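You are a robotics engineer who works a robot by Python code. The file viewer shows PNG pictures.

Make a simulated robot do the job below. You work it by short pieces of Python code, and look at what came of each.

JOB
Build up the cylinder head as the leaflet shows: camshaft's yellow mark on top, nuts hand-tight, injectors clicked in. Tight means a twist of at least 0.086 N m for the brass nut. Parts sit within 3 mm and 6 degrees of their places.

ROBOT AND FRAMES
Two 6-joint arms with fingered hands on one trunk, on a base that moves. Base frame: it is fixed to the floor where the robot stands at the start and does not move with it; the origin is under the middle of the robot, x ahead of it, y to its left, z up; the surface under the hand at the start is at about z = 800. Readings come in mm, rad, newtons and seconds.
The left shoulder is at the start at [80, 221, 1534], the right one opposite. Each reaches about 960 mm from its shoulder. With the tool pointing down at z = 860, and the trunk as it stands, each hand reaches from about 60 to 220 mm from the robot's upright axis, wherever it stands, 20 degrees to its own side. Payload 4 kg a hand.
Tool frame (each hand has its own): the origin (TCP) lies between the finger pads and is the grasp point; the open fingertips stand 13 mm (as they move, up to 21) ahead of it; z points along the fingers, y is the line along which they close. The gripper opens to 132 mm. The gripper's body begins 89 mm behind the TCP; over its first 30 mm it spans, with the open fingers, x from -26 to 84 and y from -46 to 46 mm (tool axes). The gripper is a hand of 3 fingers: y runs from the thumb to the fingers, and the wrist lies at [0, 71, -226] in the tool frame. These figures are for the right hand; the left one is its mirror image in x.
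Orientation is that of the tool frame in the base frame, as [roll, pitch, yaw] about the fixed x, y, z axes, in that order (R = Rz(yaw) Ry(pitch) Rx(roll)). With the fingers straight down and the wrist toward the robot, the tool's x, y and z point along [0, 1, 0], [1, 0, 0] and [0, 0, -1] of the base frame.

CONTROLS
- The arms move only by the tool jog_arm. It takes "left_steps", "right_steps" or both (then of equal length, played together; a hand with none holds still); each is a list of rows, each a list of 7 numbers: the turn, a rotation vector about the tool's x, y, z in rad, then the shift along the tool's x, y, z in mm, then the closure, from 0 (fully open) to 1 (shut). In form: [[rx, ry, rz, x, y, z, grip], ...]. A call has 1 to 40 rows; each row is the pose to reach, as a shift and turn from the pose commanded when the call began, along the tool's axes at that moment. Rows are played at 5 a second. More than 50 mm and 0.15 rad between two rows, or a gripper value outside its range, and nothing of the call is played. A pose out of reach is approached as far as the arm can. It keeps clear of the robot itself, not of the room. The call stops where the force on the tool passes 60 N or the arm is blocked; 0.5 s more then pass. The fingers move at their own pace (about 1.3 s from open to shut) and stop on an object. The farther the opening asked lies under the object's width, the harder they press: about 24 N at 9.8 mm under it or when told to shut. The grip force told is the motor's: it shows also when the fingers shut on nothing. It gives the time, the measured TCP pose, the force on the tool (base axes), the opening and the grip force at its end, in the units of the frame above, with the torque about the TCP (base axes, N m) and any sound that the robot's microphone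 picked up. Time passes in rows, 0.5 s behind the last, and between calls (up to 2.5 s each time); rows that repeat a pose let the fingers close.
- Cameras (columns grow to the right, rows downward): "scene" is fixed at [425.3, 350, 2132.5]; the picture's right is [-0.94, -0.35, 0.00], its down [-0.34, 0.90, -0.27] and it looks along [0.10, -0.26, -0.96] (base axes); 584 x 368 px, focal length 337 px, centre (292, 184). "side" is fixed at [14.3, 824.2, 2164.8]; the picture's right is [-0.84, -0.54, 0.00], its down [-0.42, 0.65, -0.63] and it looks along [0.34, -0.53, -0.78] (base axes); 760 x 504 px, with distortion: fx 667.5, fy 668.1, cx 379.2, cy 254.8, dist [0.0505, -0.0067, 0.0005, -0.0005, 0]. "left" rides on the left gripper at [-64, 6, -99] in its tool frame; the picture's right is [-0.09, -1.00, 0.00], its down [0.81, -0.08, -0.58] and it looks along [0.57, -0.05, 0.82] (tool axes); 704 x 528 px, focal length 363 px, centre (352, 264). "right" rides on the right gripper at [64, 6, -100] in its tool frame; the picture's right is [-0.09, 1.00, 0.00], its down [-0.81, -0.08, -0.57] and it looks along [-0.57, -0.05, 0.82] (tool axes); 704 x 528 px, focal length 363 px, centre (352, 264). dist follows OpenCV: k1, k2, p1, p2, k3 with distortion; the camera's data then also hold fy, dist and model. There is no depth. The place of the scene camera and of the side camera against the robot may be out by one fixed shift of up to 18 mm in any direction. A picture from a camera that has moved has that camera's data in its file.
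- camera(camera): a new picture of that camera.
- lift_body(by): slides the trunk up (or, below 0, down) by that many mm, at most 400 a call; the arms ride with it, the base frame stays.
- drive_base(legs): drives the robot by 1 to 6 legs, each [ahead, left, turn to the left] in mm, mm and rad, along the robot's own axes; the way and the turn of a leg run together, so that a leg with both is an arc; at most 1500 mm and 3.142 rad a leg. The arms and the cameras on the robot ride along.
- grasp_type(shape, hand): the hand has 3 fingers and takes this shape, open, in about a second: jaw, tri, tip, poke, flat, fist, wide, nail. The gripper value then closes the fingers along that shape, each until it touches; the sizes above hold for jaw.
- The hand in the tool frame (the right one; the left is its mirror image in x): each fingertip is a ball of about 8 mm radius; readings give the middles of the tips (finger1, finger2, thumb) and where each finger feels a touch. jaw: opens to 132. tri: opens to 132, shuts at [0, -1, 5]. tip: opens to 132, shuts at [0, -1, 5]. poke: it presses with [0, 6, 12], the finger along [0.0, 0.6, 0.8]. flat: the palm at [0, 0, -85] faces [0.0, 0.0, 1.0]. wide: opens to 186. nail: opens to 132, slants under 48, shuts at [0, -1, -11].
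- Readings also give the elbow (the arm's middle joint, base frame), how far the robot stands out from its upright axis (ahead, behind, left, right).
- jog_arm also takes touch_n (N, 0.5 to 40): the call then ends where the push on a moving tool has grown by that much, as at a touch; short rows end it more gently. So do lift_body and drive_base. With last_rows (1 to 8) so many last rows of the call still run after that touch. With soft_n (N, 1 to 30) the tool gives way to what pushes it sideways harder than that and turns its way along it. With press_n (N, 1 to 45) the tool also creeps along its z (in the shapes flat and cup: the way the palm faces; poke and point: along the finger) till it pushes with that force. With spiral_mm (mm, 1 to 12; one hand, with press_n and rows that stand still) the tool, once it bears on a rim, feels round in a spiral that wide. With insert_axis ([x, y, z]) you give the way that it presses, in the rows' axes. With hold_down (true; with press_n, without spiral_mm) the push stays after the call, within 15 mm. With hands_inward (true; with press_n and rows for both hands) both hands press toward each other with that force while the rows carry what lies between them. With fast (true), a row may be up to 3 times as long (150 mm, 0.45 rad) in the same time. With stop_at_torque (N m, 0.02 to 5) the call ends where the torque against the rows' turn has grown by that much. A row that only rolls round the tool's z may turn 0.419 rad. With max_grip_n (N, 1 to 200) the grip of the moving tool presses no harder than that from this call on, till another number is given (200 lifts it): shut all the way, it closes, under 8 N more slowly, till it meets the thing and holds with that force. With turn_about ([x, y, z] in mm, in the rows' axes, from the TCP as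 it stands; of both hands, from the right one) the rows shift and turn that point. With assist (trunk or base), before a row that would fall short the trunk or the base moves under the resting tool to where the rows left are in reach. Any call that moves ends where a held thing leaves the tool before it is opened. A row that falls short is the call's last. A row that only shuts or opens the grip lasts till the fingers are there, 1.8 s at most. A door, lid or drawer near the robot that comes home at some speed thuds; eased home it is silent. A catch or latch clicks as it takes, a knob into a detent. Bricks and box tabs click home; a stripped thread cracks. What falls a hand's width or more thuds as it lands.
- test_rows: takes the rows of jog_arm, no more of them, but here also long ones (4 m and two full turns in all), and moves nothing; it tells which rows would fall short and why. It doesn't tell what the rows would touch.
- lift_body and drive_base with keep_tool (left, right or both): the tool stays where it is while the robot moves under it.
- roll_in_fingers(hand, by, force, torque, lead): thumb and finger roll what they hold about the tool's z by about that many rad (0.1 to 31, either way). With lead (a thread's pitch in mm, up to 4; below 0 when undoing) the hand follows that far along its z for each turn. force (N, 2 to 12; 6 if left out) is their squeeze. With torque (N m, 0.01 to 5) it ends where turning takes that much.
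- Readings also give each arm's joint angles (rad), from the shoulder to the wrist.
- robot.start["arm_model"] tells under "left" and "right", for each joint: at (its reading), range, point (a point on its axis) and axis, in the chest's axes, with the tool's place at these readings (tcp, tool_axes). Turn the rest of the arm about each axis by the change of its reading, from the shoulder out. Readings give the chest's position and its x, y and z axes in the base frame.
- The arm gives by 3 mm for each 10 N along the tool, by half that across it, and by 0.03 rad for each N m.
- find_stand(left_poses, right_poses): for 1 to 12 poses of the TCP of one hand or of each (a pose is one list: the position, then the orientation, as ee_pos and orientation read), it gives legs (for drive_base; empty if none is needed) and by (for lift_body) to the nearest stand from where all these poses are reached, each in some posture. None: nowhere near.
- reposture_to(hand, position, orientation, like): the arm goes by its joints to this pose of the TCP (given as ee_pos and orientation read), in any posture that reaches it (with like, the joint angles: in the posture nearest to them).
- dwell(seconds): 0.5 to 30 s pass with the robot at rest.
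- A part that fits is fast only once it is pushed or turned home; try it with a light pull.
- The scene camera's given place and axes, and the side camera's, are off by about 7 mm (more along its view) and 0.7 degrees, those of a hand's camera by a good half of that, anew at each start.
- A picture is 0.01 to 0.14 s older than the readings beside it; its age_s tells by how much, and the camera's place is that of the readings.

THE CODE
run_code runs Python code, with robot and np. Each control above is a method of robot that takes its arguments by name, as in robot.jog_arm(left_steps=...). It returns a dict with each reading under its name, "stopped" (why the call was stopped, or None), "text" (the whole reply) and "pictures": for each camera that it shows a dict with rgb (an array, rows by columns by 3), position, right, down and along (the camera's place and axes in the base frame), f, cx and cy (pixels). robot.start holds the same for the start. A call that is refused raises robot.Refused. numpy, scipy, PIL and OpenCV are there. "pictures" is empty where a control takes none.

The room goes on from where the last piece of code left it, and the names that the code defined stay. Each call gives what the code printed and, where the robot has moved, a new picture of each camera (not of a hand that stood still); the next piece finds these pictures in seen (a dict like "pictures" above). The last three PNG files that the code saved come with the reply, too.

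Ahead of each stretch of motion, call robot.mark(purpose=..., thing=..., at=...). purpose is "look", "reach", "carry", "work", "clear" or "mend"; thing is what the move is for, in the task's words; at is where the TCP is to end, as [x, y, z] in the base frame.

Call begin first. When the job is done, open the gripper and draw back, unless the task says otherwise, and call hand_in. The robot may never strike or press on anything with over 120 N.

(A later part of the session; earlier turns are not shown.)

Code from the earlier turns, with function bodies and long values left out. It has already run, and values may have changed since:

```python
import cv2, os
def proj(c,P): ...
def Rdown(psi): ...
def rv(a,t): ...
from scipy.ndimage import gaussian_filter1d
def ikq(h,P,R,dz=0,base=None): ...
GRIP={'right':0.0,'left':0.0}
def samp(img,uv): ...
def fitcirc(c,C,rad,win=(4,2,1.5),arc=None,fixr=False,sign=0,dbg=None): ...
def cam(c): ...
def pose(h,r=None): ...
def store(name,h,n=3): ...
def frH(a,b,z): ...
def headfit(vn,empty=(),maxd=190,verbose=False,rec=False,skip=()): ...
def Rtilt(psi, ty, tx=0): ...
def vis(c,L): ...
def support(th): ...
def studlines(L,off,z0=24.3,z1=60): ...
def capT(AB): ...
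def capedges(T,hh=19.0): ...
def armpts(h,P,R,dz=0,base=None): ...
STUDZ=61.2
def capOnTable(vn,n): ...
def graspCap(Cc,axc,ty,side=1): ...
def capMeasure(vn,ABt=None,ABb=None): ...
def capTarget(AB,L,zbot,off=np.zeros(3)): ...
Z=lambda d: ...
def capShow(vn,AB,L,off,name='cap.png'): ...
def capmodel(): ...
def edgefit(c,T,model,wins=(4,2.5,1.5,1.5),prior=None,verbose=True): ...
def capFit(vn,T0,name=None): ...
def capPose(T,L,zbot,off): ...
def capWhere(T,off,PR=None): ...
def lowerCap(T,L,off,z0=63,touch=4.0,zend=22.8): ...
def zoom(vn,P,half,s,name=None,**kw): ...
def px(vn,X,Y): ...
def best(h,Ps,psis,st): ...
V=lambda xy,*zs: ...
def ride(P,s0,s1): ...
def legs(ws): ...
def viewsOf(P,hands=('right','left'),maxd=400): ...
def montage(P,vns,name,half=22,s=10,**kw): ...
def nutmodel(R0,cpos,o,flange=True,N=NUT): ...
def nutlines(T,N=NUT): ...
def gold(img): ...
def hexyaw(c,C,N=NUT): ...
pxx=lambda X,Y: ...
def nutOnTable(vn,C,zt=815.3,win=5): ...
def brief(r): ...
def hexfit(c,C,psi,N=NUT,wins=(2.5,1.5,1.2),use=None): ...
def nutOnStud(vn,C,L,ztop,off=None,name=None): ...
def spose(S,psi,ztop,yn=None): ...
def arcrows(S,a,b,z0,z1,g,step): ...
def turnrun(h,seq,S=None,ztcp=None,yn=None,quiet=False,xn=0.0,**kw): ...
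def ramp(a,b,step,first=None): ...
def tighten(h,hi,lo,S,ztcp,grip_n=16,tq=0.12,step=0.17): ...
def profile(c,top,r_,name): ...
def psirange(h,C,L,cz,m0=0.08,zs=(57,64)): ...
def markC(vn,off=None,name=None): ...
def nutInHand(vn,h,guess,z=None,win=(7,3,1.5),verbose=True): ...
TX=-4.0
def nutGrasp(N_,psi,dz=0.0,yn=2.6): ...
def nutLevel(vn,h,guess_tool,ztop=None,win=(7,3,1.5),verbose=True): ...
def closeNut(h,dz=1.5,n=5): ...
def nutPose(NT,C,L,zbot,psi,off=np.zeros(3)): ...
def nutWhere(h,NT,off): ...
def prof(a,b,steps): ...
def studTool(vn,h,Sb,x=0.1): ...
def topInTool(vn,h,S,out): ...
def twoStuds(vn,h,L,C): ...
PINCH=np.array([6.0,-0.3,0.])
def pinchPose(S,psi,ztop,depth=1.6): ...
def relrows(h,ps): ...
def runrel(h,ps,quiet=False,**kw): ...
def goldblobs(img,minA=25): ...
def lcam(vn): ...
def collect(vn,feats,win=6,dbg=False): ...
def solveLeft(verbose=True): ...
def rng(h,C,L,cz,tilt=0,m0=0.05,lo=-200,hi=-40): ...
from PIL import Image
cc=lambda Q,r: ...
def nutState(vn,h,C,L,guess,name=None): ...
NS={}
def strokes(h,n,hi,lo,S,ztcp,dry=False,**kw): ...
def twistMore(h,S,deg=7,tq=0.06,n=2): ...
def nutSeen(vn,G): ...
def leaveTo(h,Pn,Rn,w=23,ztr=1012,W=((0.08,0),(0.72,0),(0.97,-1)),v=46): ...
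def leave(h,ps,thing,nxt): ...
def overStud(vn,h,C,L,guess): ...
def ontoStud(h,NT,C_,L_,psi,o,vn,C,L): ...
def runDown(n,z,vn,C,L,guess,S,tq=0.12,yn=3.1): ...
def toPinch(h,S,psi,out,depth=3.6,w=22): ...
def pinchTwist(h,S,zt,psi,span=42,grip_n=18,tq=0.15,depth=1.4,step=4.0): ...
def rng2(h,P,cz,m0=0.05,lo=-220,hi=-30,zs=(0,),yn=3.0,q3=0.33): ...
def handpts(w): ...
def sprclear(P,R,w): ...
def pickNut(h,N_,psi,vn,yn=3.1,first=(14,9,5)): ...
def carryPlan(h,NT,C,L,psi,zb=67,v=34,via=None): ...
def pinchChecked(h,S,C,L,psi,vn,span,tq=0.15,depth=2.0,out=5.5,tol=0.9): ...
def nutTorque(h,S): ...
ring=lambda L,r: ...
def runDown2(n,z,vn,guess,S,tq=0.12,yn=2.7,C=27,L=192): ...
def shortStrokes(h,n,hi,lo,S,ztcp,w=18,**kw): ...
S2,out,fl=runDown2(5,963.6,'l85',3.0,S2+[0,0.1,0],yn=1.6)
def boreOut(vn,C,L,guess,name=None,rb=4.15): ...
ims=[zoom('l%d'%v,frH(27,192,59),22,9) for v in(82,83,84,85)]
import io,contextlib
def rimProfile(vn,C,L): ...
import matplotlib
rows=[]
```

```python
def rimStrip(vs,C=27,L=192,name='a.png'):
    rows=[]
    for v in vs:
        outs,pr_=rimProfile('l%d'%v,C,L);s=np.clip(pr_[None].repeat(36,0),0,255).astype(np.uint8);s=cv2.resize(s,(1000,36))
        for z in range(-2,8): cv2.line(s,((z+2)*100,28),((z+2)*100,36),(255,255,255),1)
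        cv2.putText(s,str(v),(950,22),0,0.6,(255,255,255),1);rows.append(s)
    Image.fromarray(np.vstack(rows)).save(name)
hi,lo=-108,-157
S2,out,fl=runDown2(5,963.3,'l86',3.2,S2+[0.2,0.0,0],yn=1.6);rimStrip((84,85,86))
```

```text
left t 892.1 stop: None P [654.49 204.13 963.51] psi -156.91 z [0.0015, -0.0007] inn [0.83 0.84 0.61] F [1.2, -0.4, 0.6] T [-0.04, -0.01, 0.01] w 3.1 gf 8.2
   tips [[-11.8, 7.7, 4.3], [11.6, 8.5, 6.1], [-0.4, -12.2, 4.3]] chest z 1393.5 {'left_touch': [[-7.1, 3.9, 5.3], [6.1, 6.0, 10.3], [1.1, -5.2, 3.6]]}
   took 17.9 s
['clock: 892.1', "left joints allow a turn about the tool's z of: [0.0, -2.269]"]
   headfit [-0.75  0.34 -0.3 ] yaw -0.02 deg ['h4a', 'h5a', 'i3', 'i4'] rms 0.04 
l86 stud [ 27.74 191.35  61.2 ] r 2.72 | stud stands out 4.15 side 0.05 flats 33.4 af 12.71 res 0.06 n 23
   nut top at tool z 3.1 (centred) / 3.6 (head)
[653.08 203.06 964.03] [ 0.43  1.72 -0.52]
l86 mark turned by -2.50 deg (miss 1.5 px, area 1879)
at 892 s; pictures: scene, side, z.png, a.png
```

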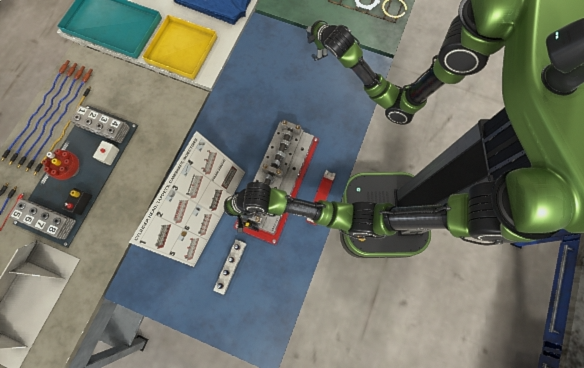

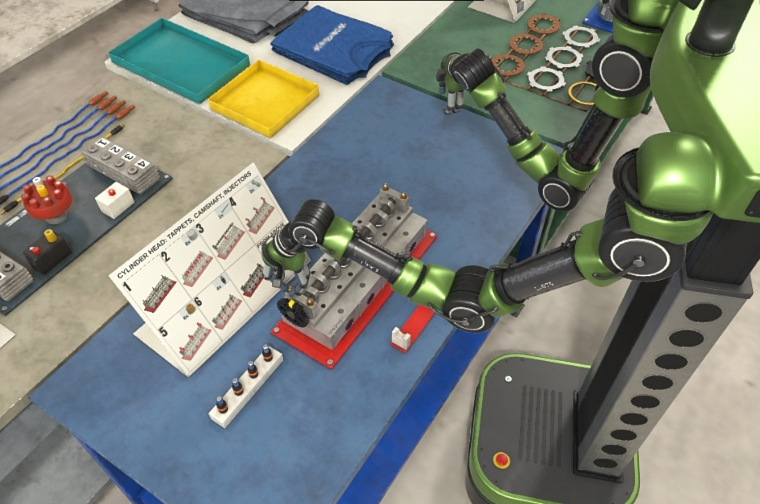

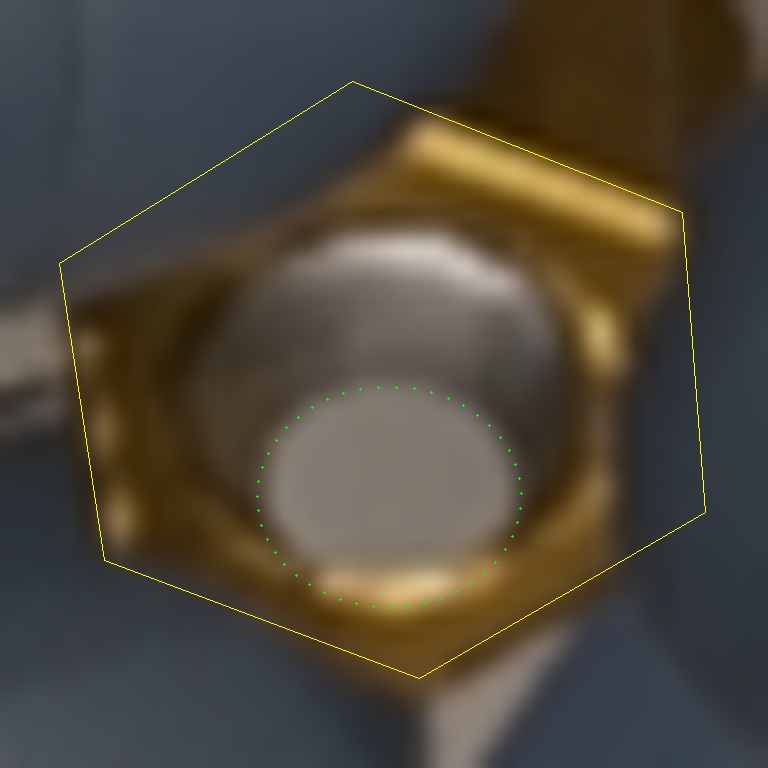

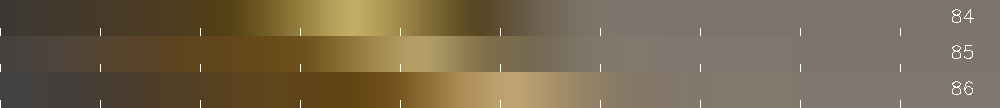

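```python
hi,lo=-109,-157
print(sprclear(frH(27,192,59.7)-Rdown(hi)@[0,1.6,0],Rdown(hi),18))
S2,out,fl=runDown2(5,962.5,'l87',4.6,S2+[-0.1,0.2,0],yn=1.6);rimStrip((85,86,87))
```

```text
1.1452812868847904
left t 908.0 stop: None P [654.89 203.93 962.55] psi -156.93 z [-0.0008, -0.0] inn [1.25 0.11 0.15] F [3.4, 2.2, -0.4] T [0.0, -0.01, 0.01] w 4.5 gf 9.9
   tips [[-12.2, 7.7, 4.7], [11.5, 8.3, 4.1], [0.0, -10.4, 3.4]] chest z 1394.9 {'left_touch': [[-6.5, 4.2, 4.2], [7.4, 5.1, 6.1], [0.0, -4.4, 3.8]]}
   took 15.9 s
['clock: 908.0', "left joints allow a turn about the tool's z of: [0.0, -2.269]"]
   headfit [-0.37 -0.47 -0.21] yaw -0.29 deg ['h4a', 'h5a', 'i3', 'i4'] rms 0.11 
l87 stud [ 27.11 191.57  61.2 ] r 2.60 | stud stands out 4.25 side 0.23 flats 18.3 af 12.71 res 0.05 n 19
   nut top at tool z 2.1 (centred) / 2.7 (head)
[652.82 202.48 964.12] [ 0.52  2.47 -1.57]
l87 mark turned by -3.00 deg (miss 1.8 px, area 1852)
at 908 s; pictures: scene, side, z.png, a.png
```

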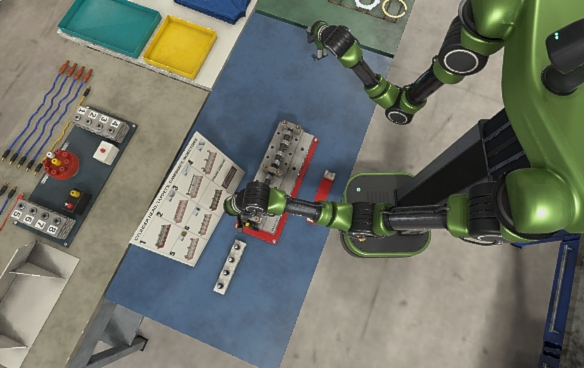

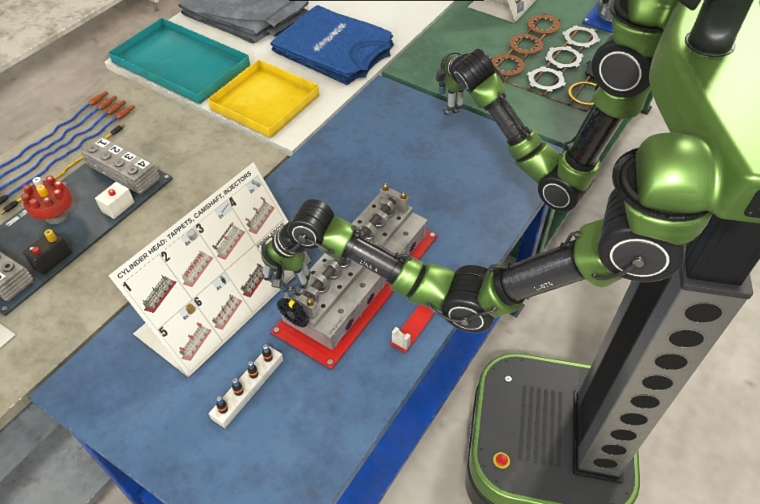

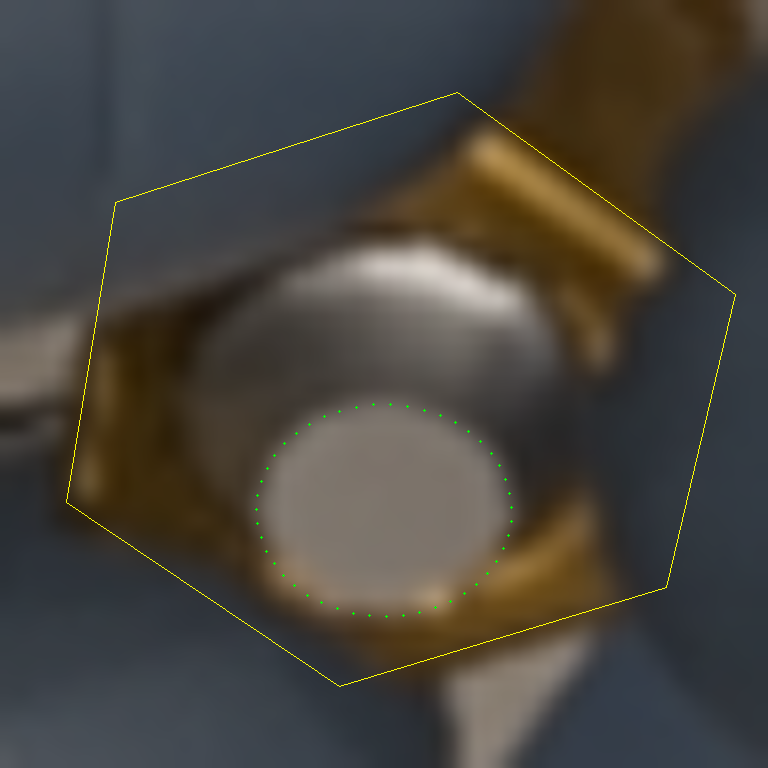

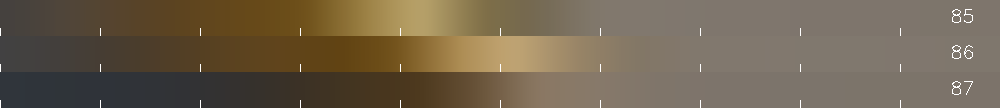

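```python
hi,lo=-109,-157.5
S2,out,fl=runDown2(5,962.2,'l88',5.0,S2+[0.3,0.4,0],yn=1.7)
```

```text
left t 925.6 stop: None P [654.61 203.12 962.05] psi -157.58 z [-0.0003, -0.0009] inn [-0.22 -1.15 -0.44] F [0.1, 2.0, 0.3] T [0.0, 0.03, 0.03] w 4.5 gf 6.8
   tips [[-12.0, 8.1, 4.9], [11.3, 7.5, 5.6], [-0.4, -12.7, 3.9]] chest z 1394.9 {'left_touch': [[-7.2, 5.1, 9.0], [6.3, 5.2, 9.3], [1.4, -6.4, 3.7]]}
   took 17.6 s
['clock: 925.6', "left joints allow a turn about the tool's z of: [0.0, -2.269]"]
   headfit [ 0.42 -0.49 -0.08] yaw 0.13 deg ['h4a', 'h5a', 'i3', 'i4'] rms 0.09 
l88 stud [ 27.28 191.47  61.2 ] r 2.54 | stud stands out 4.81 side 0.07 flats 33.5 af 12.85 res 0.05 n 29
   nut top at tool z 2.2 (centred) / 2.6 (head)
[653.79 202.36 964.24] [ 0.4   1.06 -2.2 ]
l88 mark turned by -3.25 deg (miss 0.6 px, area 1892)
at 926 s; pictures: scene, side, z.png
```

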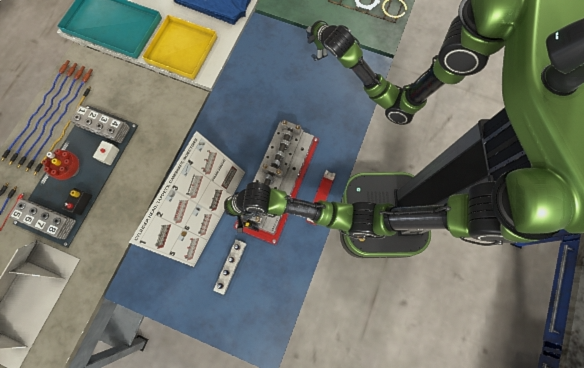

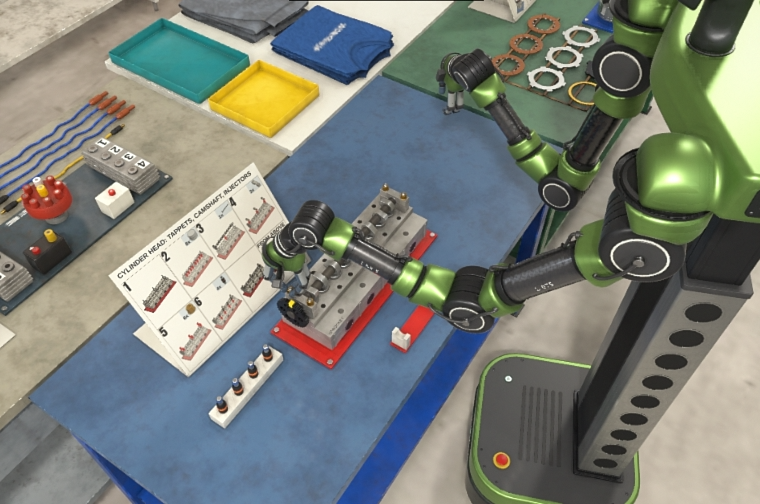

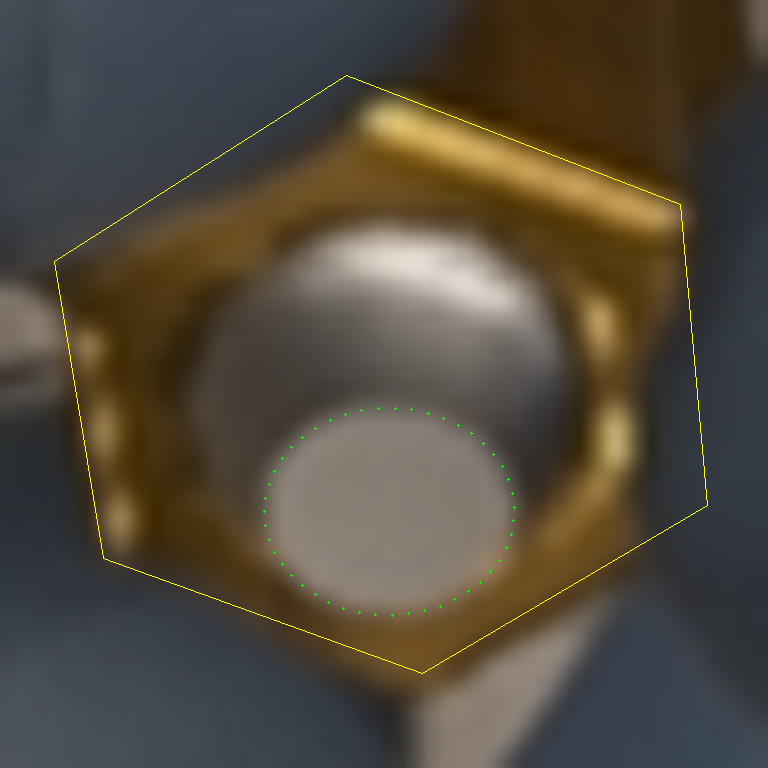

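```python
hi,lo=-109.5,-157.5
S2,out,fl=runDown2(5,961.7,'l89',5.5,S2+[-0.2,0.3,0],yn=1.7,tq=0.10)
```

```text
left t 942.6 stop: None P [655.47 202.97 961.84] psi -157.52 z [0.0, -0.0012] inn [ 0.89 -0.96  0.41] F [2.4, 1.5, 0.5] T [0.02, -0.01, 0.01] w 6.5 gf 10.0
   tips [[-12.3, 9.5, 5.4], [12.6, 4.4, 4.0], [-0.2, -12.1, 2.8]] chest z 1394.9 {'left_touch': [[-8.2, 4.7, 5.1], [5.0, 3.0, 4.8], [1.8, -5.2, 3.9]]}
   took 17.0 s
['clock: 942.6', "left joints allow a turn about the tool's z of: [0.0, -2.269]"]
   headfit [-0.08 -0.05 -0.27] yaw -0.05 deg ['h4a', 'h5a', 'i3', 'i4'] rms 0.06 
l89 stud [ 27.23 191.53  61.2 ] r 2.55 | stud stands out 5.52 side 0.06 flats 38.5 af 12.69 res 0.04 n 20
   nut top at tool z 4.6 (centred) / 3.3 (head)
[653.24 202.86 964.06] [-0.75  2.1  -2.21]
l89 mark turned by -3.00 deg (miss 1.0 px, area 1910)
at 943 s; pictures: scene, side, z.png
```

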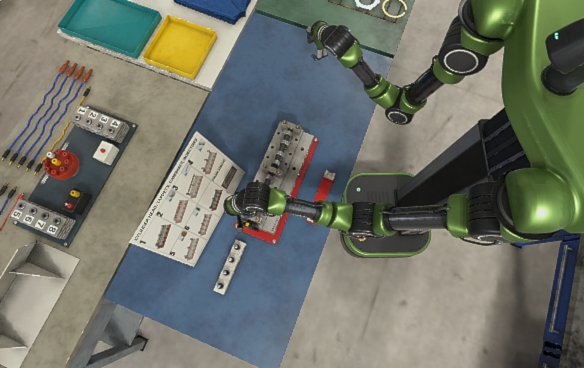

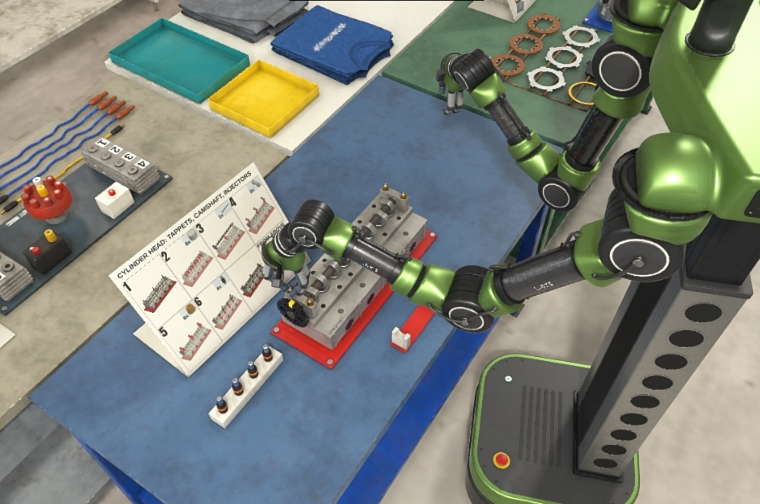

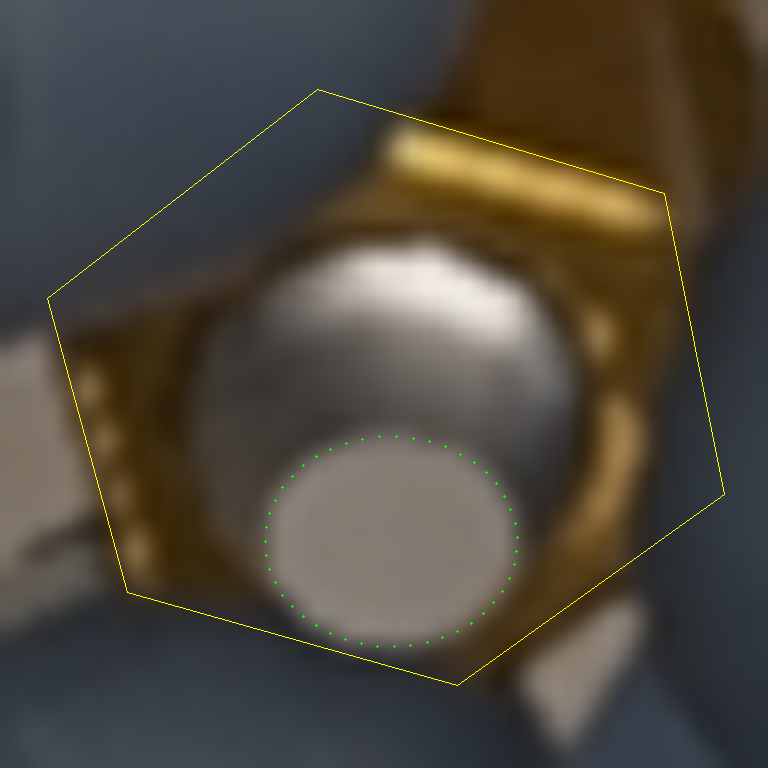

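```python
def pinchPose(S,psi,ztop,depth=1.6):
    R=Rtilt(psi,0,TX);return np.r_[S[:2],ztop+depth]-Rdown(psi)@PINCH,R
St=frH(27,192,STUDZ)
for px in(6,-6):
    PINCH=np.array([px,-0.3,0.])
    for w in(20,16,6):
        print(px,w,[(a,float(round(sprclear(*pinchPose(St,a,St[2]-5.5,2.4),w),1))) for a in range(-95,-141,-7)])
PINCH=np.array([6,-0.3,0.])
for px in(6,-6):
    PINCH=np.array([px,-0.3,0.]);print(px,[(a,(lambda s:None if s is None else round(float(s[1]),2))(ikq('left',*pinchPose(St,a,St[2]-5.5,2.4)))) for a in range(-150,-165,-2)])
PINCH=np.array([6,-0.3,0.])
```

```text
6 20 [(-95, -5.6), (-102, -5.0), (-109, -3.6), (-116, -2.3), (-123, -0.5), (-130, 1.1), (-137, 3.1)]
6 16 [(-95, -4.5), (-102, -3.5), (-109, -2.5), (-116, -1.1), (-123, 0.3), (-130, 2.1), (-137, 3.7)]
6 6 [(-95, -0.8), (-102, -0.1), (-109, 0.6), (-116, 1.7), (-123, 2.8), (-130, 4.1), (-137, 5.5)]
-6 20 [(-95, 0.2), (-102, 2.3), (-109, 4.6), (-116, 6.9), (-123, 9.2), (-130, 11.6), (-137, 13.9)]
-6 16 [(-95, 1.5), (-102, 3.5), (-109, 5.6), (-116, 7.8), (-123, 10.1), (-130, 12.3), (-137, 14.5)]
-6 6 [(-95, 4.7), (-102, 6.5), (-109, 8.4), (-116, 10.3), (-123, 12.2), (-130, 14.2), (-137, 16.1)]
6 [(-150, 0.16), (-152, 0.12), (-154, 0.09), (-156, 0.05), (-158, 0.01), (-160, None), (-162, None), (-164, None)]
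-6 [(-150, 0.18), (-152, 0.14), (-154, 0.11), (-156, 0.07), (-158, 0.03), (-160, None), (-162, None), (-164, None)]
at 943 s; pictures: none, as the robot has not moved
```

```python
PINCH=np.array([-6,-0.3,0.])
psi=-114;SA=np.r_[S2[0],S2[1],964.1]
ps=toPinch('left',SA,psi,5.3,depth=2.6,w=20)
print([round(float(sprclear(p[0],p[1],20)),1) for p in ps])
r=runrel('left',ps);brief(r)
S2,out,fl=nutState('l90','left',27,192,5.3,'z.png');P,R=pose('left');print(S2,R.T@(S2-[0,0,out]-P))
nutOnStud('l90',-27,192,STUDZ-5.5,NS['o'])
```

```text
[15.8, 14.8, 13.1, 11.5, 10.0, 8.4, 6.8]
left t 945.9 stop: None P [658.67 200.34 961.54] psi -114.07 z [-0.0287, -0.0641] inn [0.27 0.79 0.58] F [0.2, -0.2, -0.7] T [-0.02, 0.02, 0.03] w 18.5 gf 0.0
   tips [[-12.1, 17.6, 4.0], [12.4, 18.3, 5.6], [0.5, -18.7, 4.2]] chest z 1394.8 {}
['clock: 945.9', "left joints allow a turn about the tool's z of: [0.698, -1.222]"]
   headfit [ 0.25 -0.22 -0.71] yaw 0.11 deg ['h4a', 'h4b', 'h5b', 'h6b'] rms 0.80 
l90 stud [ 27.36 191.86  61.2 ] r 2.49 | stud stands out 5.09 side 0.10 flats 39.0 af 12.93 res 0.07 n 42
[653.71 203.01 963.62] [-5.62 -0.63  2.98]
l90 stud [-27.01 191.71  61.2 ] r 2.49 | stud stands out 5.80 side 0.12 flats 36.9 af 12.74 res 0.06 n 34
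at 946 s; pictures: scene, left, side, z.png
```

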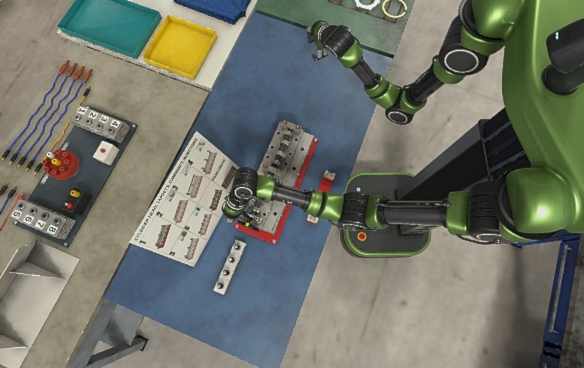

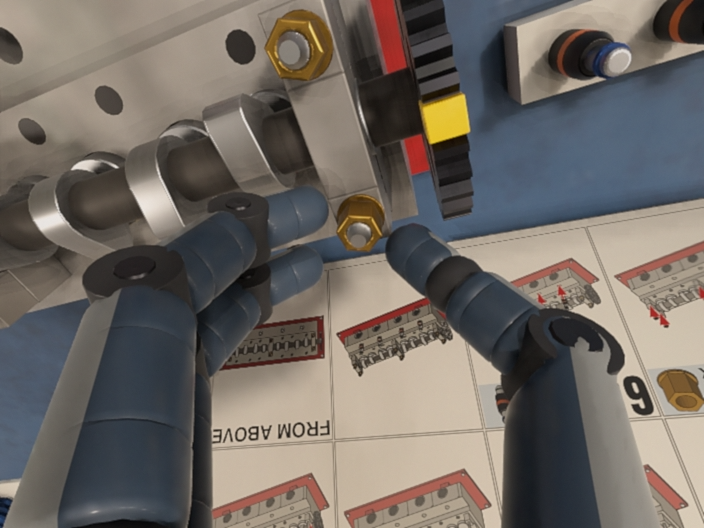

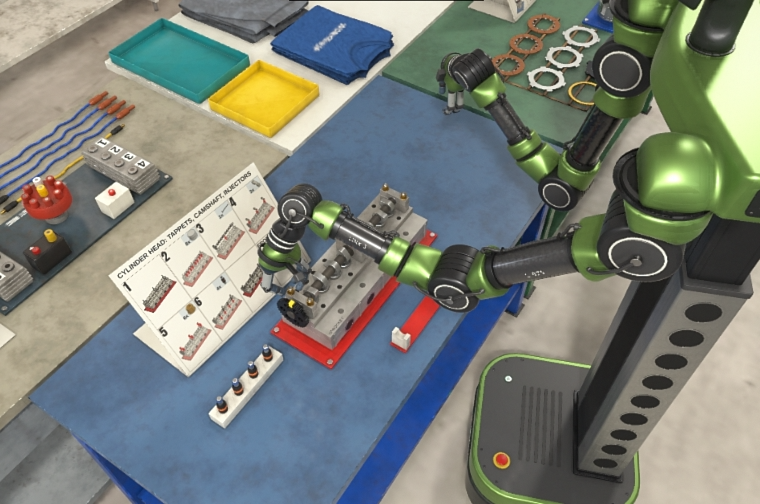

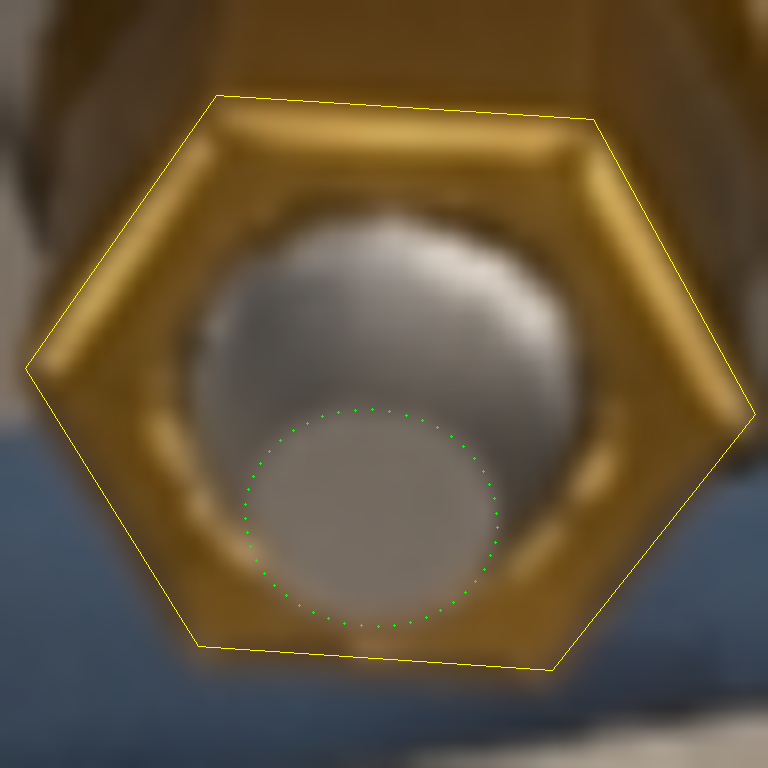

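```python
r=pinchTwist('left',S2,S2[2]-5.1,-114,span=43,step=5.0,tq=0.15,depth=2.4);brief(r)
store('l91','left');o=headfit('l91',maxd=260);zoom('l91',frH(27,192,56),40,10,'z.png');print(nutTorque('left',S2))
```

```text
left t 947.2 stop: None P [658.94 200.86 960.76] psi -114.06 z [-0.0286, -0.0642] inn [-0.52  2.23 -0.62] F [2.6, 3.5, -0.6] T [0.05, -0.04, -0.02] w 4.1 gf 13.8
   tips [[-11.1, 10.3, 5.3], [12.4, 1.4, 1.3], [0.3, -10.9, 3.0]] chest z 1394.2 {'left_touch': [[-9.3, 6.3, 5.4], None, [-2.3, -7.1, 6.8]]}
left t 949.6 stop: None P [656.29 198.29 960.66] psi -157.02 z [-0.0649, -0.0268] inn [ 0.93  1.68 -0.43] F [4.2, 3.4, 1.2] T [0.05, -0.02, -0.03] w 4.4 gf 18.3
   tips [[-11.1, 10.3, 5.3], [11.7, -2.4, 1.1], [0.4, -9.8, 3.3]] chest z 1394.2 {'left_touch': [[-9.8, 5.2, 5.1], None, [-1.5, -6.5, 4.1]]}
['clock: 949.6', "left joints allow a turn about the tool's z of: [0.0, -1.92]"]
   headfit [-0.17 -0.61  0.48] yaw -0.19 deg ['h4a', 'h6b', 'i4'] rms 0.13 
-0.0013627350706342592
at 950 s; pictures: scene, left, side, z.png
```

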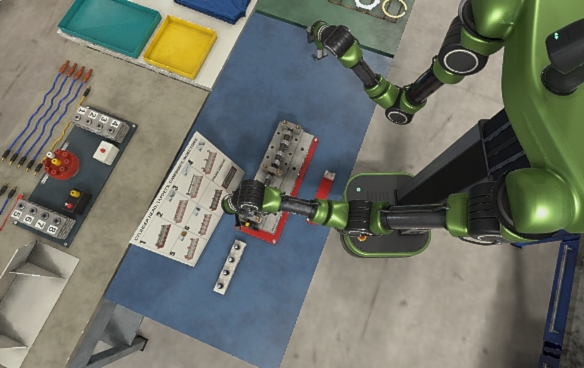

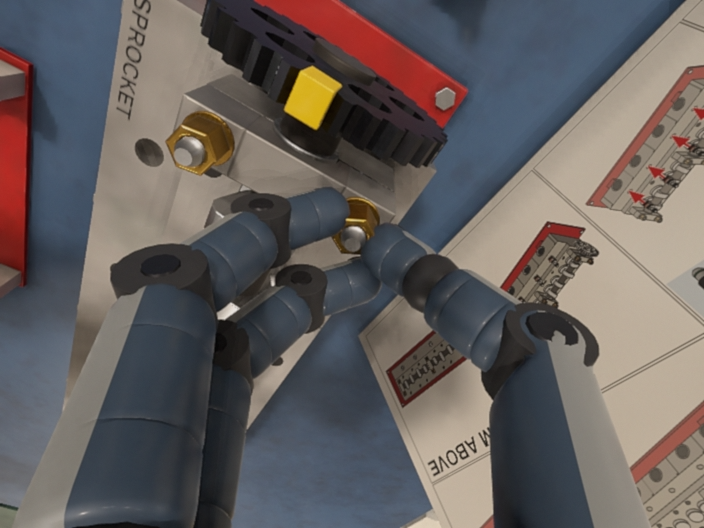

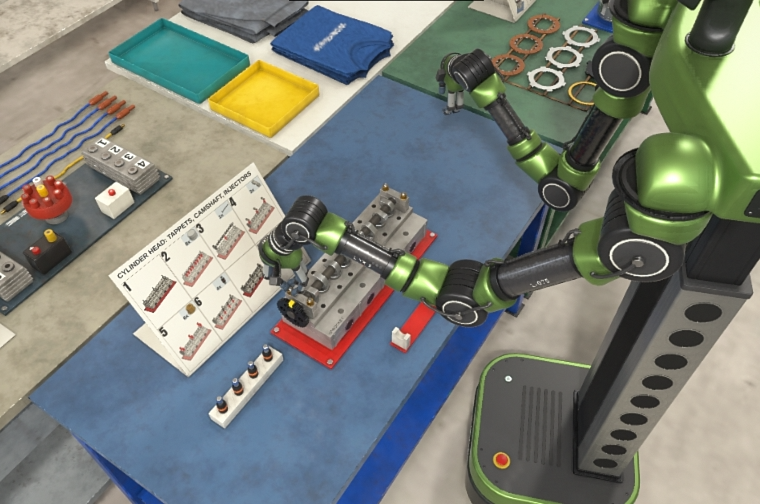

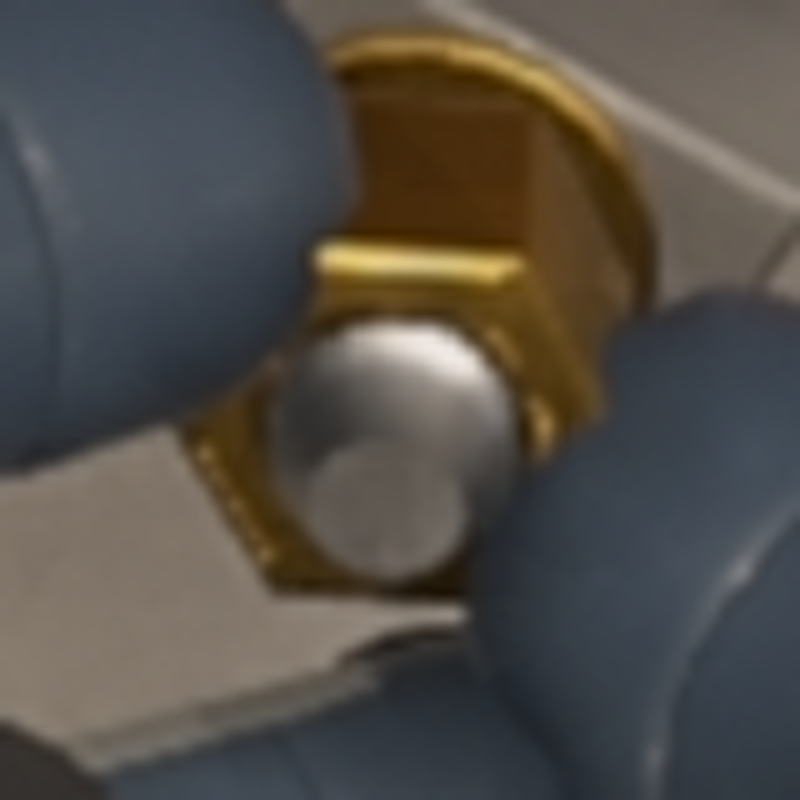

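```python
PINCH=np.array([-6,0.2,0.])
def pinchCycle(i,S,out,psi0=-100):
    ps=toPinch('left',S,psi0,out,depth=2.6,w=18);cl=min(sprclear(p[0],p[1],18) for p in ps)
    r=runrel('left',ps,touch_n=None) if False else runrel('left',ps)
    S2,out,fl=nutState('l%d'%i,'left',27,192,out,'z.png');P,R=pose('left');print('clear %.1f'%cl,S2,R.T@(S2-[0,0,out]-P),r['left_touch'] if 'left_touch' in r else '')
    psi=min(psi0,(fl+27-psi0+30)%60-30+psi0);print('psi',psi)
    r=pinchTwist('left',S2,S2[2]-out,psi,span=157+psi,step=5.0,tq=0.15,depth=2.5)
    print('about the stud %.2f'%nutTorque('left',S2));return r,S2,out
S3,out,fl=nutOnStud('l91',27,192,STUDZ-5.2,o);Sx=np.r_[(S3[:2]+S2[:2])/2-[0.3,0.3],964.1];print(Sx)
r,S2,out=pinchCycle(92,Sx,5.25,-101)
store('l93','left');zoom('l93',frH(27,192,56),40,10,'z2.png');markC('l93')
```

```text
l91 stud [ 27.14 191.97  61.2 ] r 2.52 | stud stands out 5.21 side 0.21 flats 55.4 af 12.90 res 0.03 n 19
[653.09 202.57 964.1 ]
left t 952.8 stop: None P [658.9  201.47 961.75] psi -101.01 z [-0.0131, -0.0683] inn [-0.47 -0.64  1.2 ] F [-0.1, -0.3, -0.5] T [0.01, 0.01, 0.02] w 17.0 gf 0.1
   tips [[-11.4, 17.5, 4.9], [11.3, 17.2, 5.2], [-0.3, -18.1, 3.9]] chest z 1394.7 {}
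   headfit [0.52 0.57 0.08] yaw 0.05 deg ['h4a', 'h5a', 'h5b', 'h6b'] rms 0.07 
l92 stud [ 27.42 191.97  61.2 ] r 2.51 | stud stands out 5.14 side 0.08 flats 55.7 af 12.96 res 0.06 n 37
clear 3.0 [654.04 203.92 964.4 ] [-5.24 -1.65  2.37] 
psi -101
left t 954.2 stop: None P [659.91 203.1  961.57] psi -101.03 z [-0.0131, -0.0685] inn [-0.21  0.51 -0.8 ] F [0.7, 1.1, 0.1] T [-0.01, 0.03, -0.01] w 3.3 gf 8.4
   tips [[-11.9, 12.1, 6.3], [11.5, 1.2, 1.7], [0.0, -9.8, 4.4]] chest z 1394.6 {'left_touch': [[-8.8, 7.1, 5.1], None, [-2.0, -3.4, 3.4]]}
left t 957.2 stop: None P [656.67 198.6  961.24] psi -157.03 z [-0.0644, -0.0267] inn [ 0.1   0.05 -1.3 ] F [5.9, 3.3, -0.3] T [0.03, -0.04, -0.04] w 4.0 gf 17.8
   tips [[-12.1, 11.5, 4.8], [12.2, -1.7, -0.1], [0.4, -10.9, 3.0]] chest z 1394.0 {'left_touch': [[-8.5, 6.7, 4.9], None, [-2.8, -4.8, 4.3]]}
about the stud 0.00
   headfit [0.2  0.53 0.2 ] yaw -0.10 deg ['h4a', 'h6b', 'i4'] rms 0.10 
l93 mark turned by -3.00 deg (miss 1.8 px, area 1957)
at 957 s; pictures: scene, side, z.png, z2.png
```

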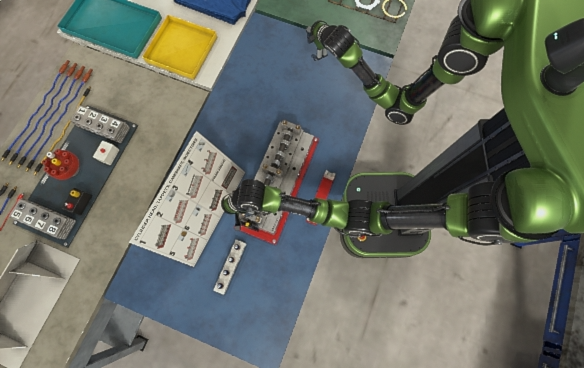

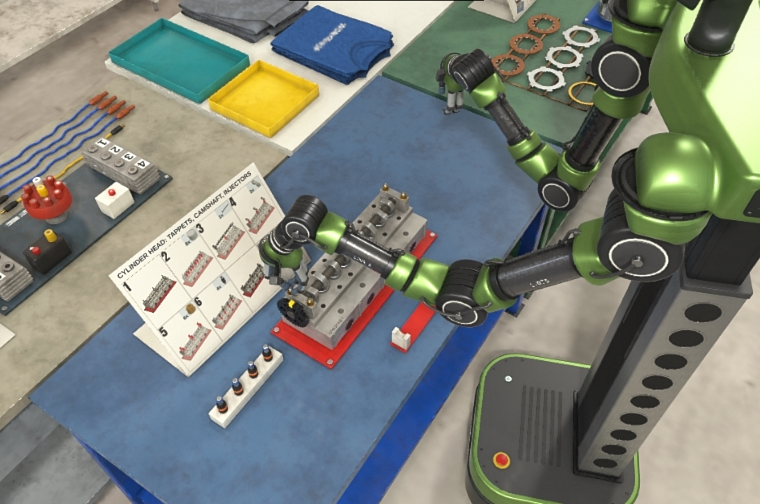

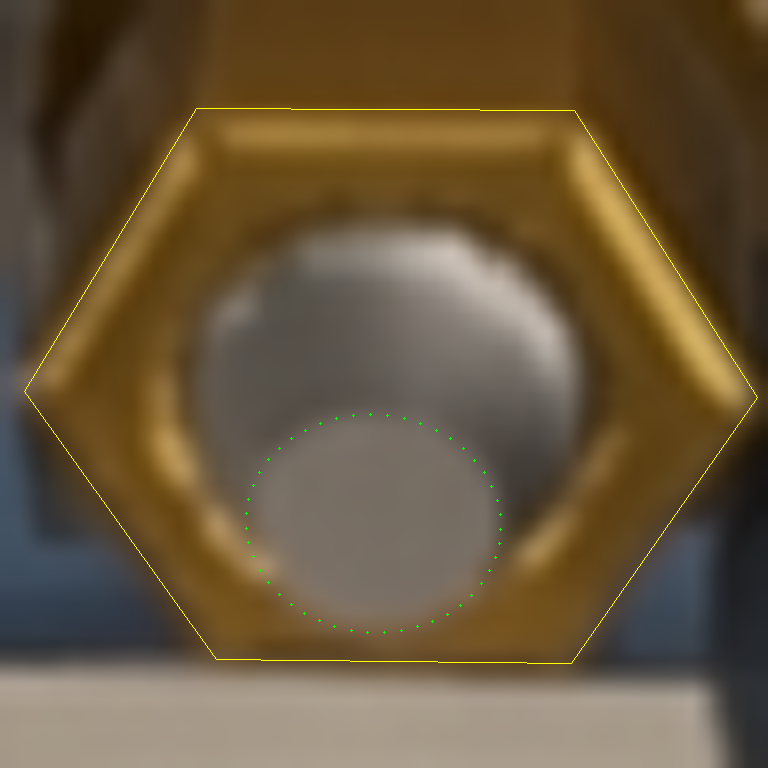

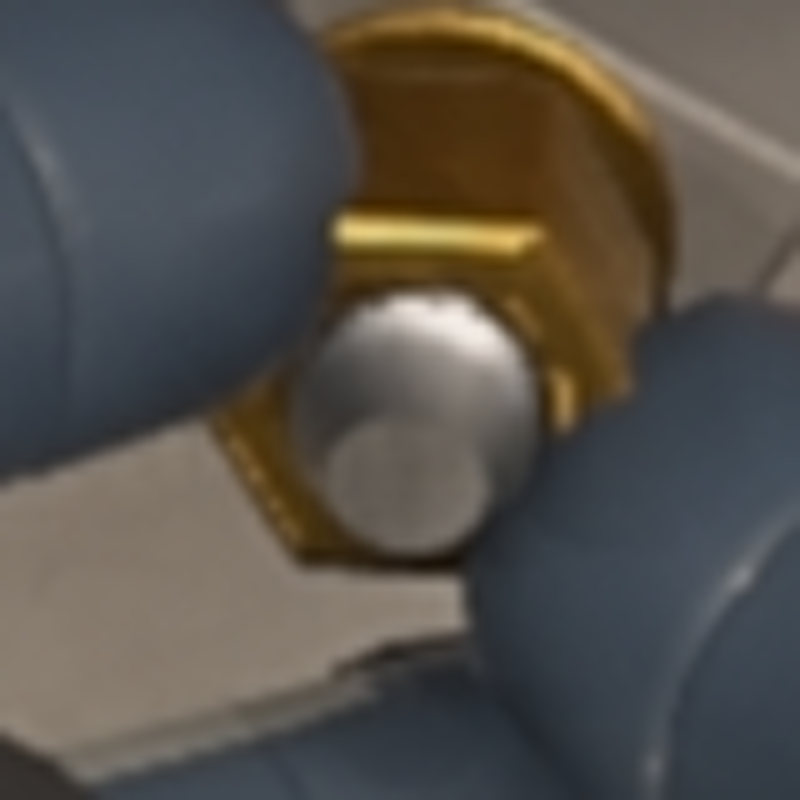

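```python
def pinchTwist(h,S,zt,psi,span=42,grip_n=18,tq=0.15,depth=1.4,step=4.0,drift=(1.1,0.6,0)):
    P,R=pinchPose(S,psi,zt,depth);r0=runrel(h,[(P,R,GRIP[h]),(P,R,1.0)],max_grip_n=grip_n)
    P1,R1=pose(h);ps=[];n=int(np.ceil(span/step))
    for a in np.arange(1,n+1)*span/n:
        Zr=rv([0,0,1],-np.radians(a));Q=np.r_[S[:2],P1[2]];ps.append((Q+Zr@(P1-Q)+np.array(drift)*a/56,Zr@R1,1.0))
    r=runrel(h,ps,stop_at_torque=tq);return r
o=headfit('l93',maxd=260);S3,out,fl=nutOnStud('l93',27,192,STUDZ-5.3,o)
r,S2,out=pinchCycle(94,np.r_[S3[0]+0.2,S3[1]+0.3,964.3],5.4,-101)
store('l95','left');zoom('l95',frH(27,192,56),40,10,'z2.png');o=headfit('l95',maxd=260);S3,out,fl=nutOnStud('l95',27,192,STUDZ-5.3,o)
```

```text
headfit [0.2  0.53 0.2 ] yaw -0.10 deg ['h4a', 'h6b', 'i4'] rms 0.10 
l93 stud [ 27.06 191.98  61.2 ] r 2.53 | stud stands out 5.33 side 0.22 flats 56.5 af 13.00 res 0.02 n 18
left t 960.6 stop: None P [659.11 203.29 961.51] psi -100.98 z [-0.0123, -0.0688] inn [-1.46  0.19  0.05] F [-0.1, 0.2, 0.2] T [0.0, 0.02, -0.03] w 16.8 gf 0.2
   tips [[-12.0, 16.8, 4.7], [12.0, 16.7, 4.8], [-0.5, -17.4, 3.9]] chest z 1394.0 {}
   headfit [0.15 0.45 0.2 ] yaw -0.07 deg ['h4a', 'h5a', 'h5b', 'h6b'] rms 0.09 
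l94 stud [ 27.68 191.96  61.2 ] r 2.53 | stud stands out 5.29 side 0.11 flats 55.7 af 13.00 res 0.05 n 35
clear 2.2 [653.93 203.77 964.53] [-5.18  0.35  2.3 ] 
psi -101
left t 961.9 stop: None P [660.02 202.92 961.49] psi -100.97 z [-0.0125, -0.0687] inn [ 0.66  0.39 -0.99] F [0.4, 1.5, -0.1] T [-0.04, -0.01, 0.01] w 3.6 gf 10.4
   tips [[-11.8, 11.0, 6.1], [11.6, 0.5, 0.8], [0.2, -11.0, 2.4]] chest z 1395.7 {'left_touch': [[-8.7, 6.3, 6.2], None, [-1.6, -4.9, 4.4]]}
left t 964.9 stop: None P [657.85 198.63 961.49] psi -156.92 z [-0.0651, -0.0279] inn [ 0.48 -0.87 -0.01] F [-3.3, 0.5, 0.0] T [-0.03, 0.03, 0.03] w 2.6 gf 17.5
   tips [[-11.7, 12.7, 5.6], [12.5, -1.0, 0.6], [0.3, -10.4, 2.6]] chest z 1394.9 {'left_touch': [[-9.5, 6.9, 5.5], None, [-1.5, -4.2, 3.2]]}
about the stud 0.01
   headfit [ 0.48  0.29 -0.1 ] yaw -0.07 deg ['h4a', 'h6b', 'i3', 'i4'] rms 0.28 
l95 stud [ 27.13 191.49  61.2 ] r 2.52 | stud stands out 5.60 side 0.29 flats 57.0 af 13.00 res 0.03 n 18
at 965 s; pictures: scene, side, z.png, z2.png
```

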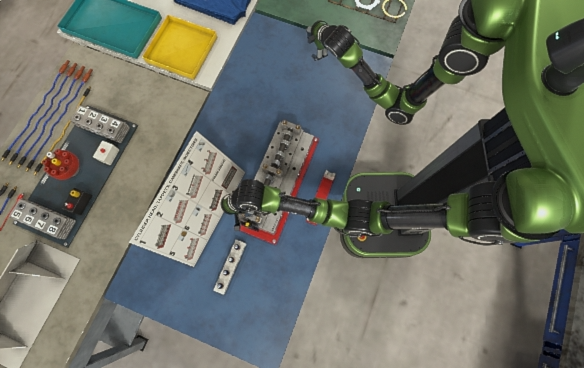

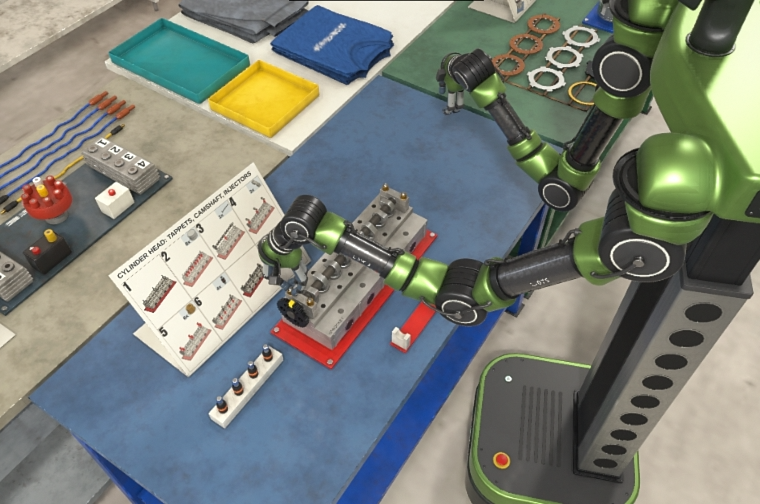

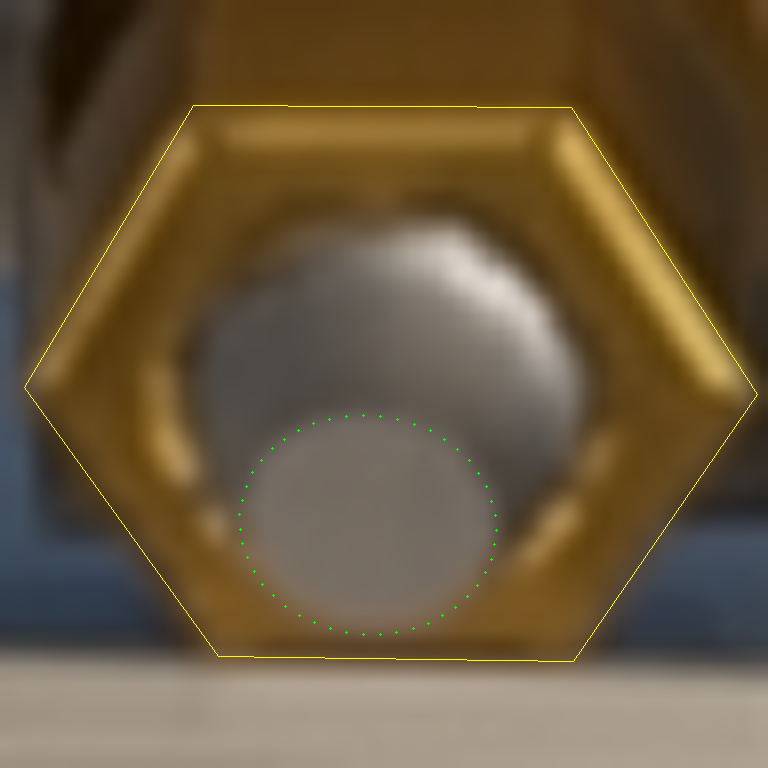

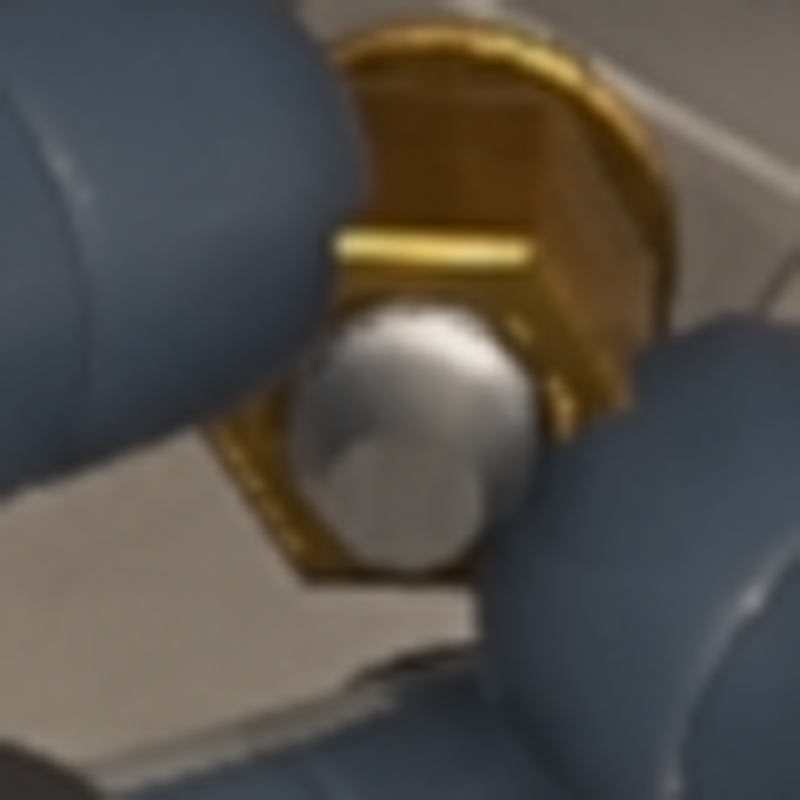

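```python
pinchTwist.__defaults__=(42,18,0.15,1.4,4.0,(0.6,0.5,0))
r,S2,out=pinchCycle(96,np.r_[S3[0]+0.2,S3[1]+0.5,964.3],5.55,-101)
store('l97','left');zoom('l97',frH(27,192,56),40,10,'z2.png');o=headfit('l97',maxd=260);S3,out,fl=nutOnStud('l97',27,192,STUDZ-5.5,o)
```

```text
left t 967.9 stop: None P [659.65 202.57 961.36] psi -100.99 z [-0.0131, -0.0687] inn [-0.68 -0.56  0.02] F [0.4, -0.1, -0.5] T [-0.03, -0.04, 0.02] w 16.8 gf 0.1
   tips [[-11.5, 16.2, 5.3], [12.3, 16.9, 6.2], [0.0, -17.5, 4.0]] chest z 1394.9 {}
   headfit [ 0.44  0.29 -0.37] yaw 0.03 deg ['h4a', 'h5a', 'h5b', 'h6b'] rms 0.08 
l96 stud [ 27.6  191.89  61.2 ] r 2.53 | stud stands out 5.44 side 0.08 flats 56.8 af 13.04 res 0.05 n 42
clear 2.6 [654.14 203.55 963.95] [-5.6  -0.11  2.84] 
psi -101
left t 969.3 stop: None P [660.12 202.98 961.09] psi -101.01 z [-0.0131, -0.0687] inn [0.21 1.5  0.32] F [0.8, 4.0, -0.2] T [-0.02, 0.02, 0.01] w 2.4 gf 18.3
   tips [[-11.6, 12.3, 6.9], [12.0, -2.0, 0.4], [0.0, -9.8, 3.7]] chest z 1394.5 {'left_touch': [[-8.8, 7.2, 5.7], None, [-1.6, -4.2, 4.8]]}
left t 972.2 stop: None P [657.83 198.48 961.01] psi -157.04 z [-0.0641, -0.0266] inn [ 0.9  -1.15 -0.31] F [2.2, -0.2, 0.3] T [0.0, 0.0, 0.0] w 2.4 gf 18.0
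   tips [[-11.6, 12.3, 6.9], [12.0, -2.0, 0.4], [0.0, -9.8, 3.7]] chest z 1395.7 {'left_touch': [[-9.4, 7.0, 4.7], None, [-2.7, -3.6, 4.0]]}
about the stud 0.01
   headfit [ 0.64 -0.   -0.05] yaw 0.05 deg ['h4a', 'h6b', 'i3', 'i4'] rms 0.21 
l97 stud [ 27.16 192.02  61.2 ] r 2.50 | stud stands out 6.24 side 0.36 flats 57.9 af 12.42 res 0.03 n 18
at 972 s; pictures: scene, side, z.png, z2.png
```

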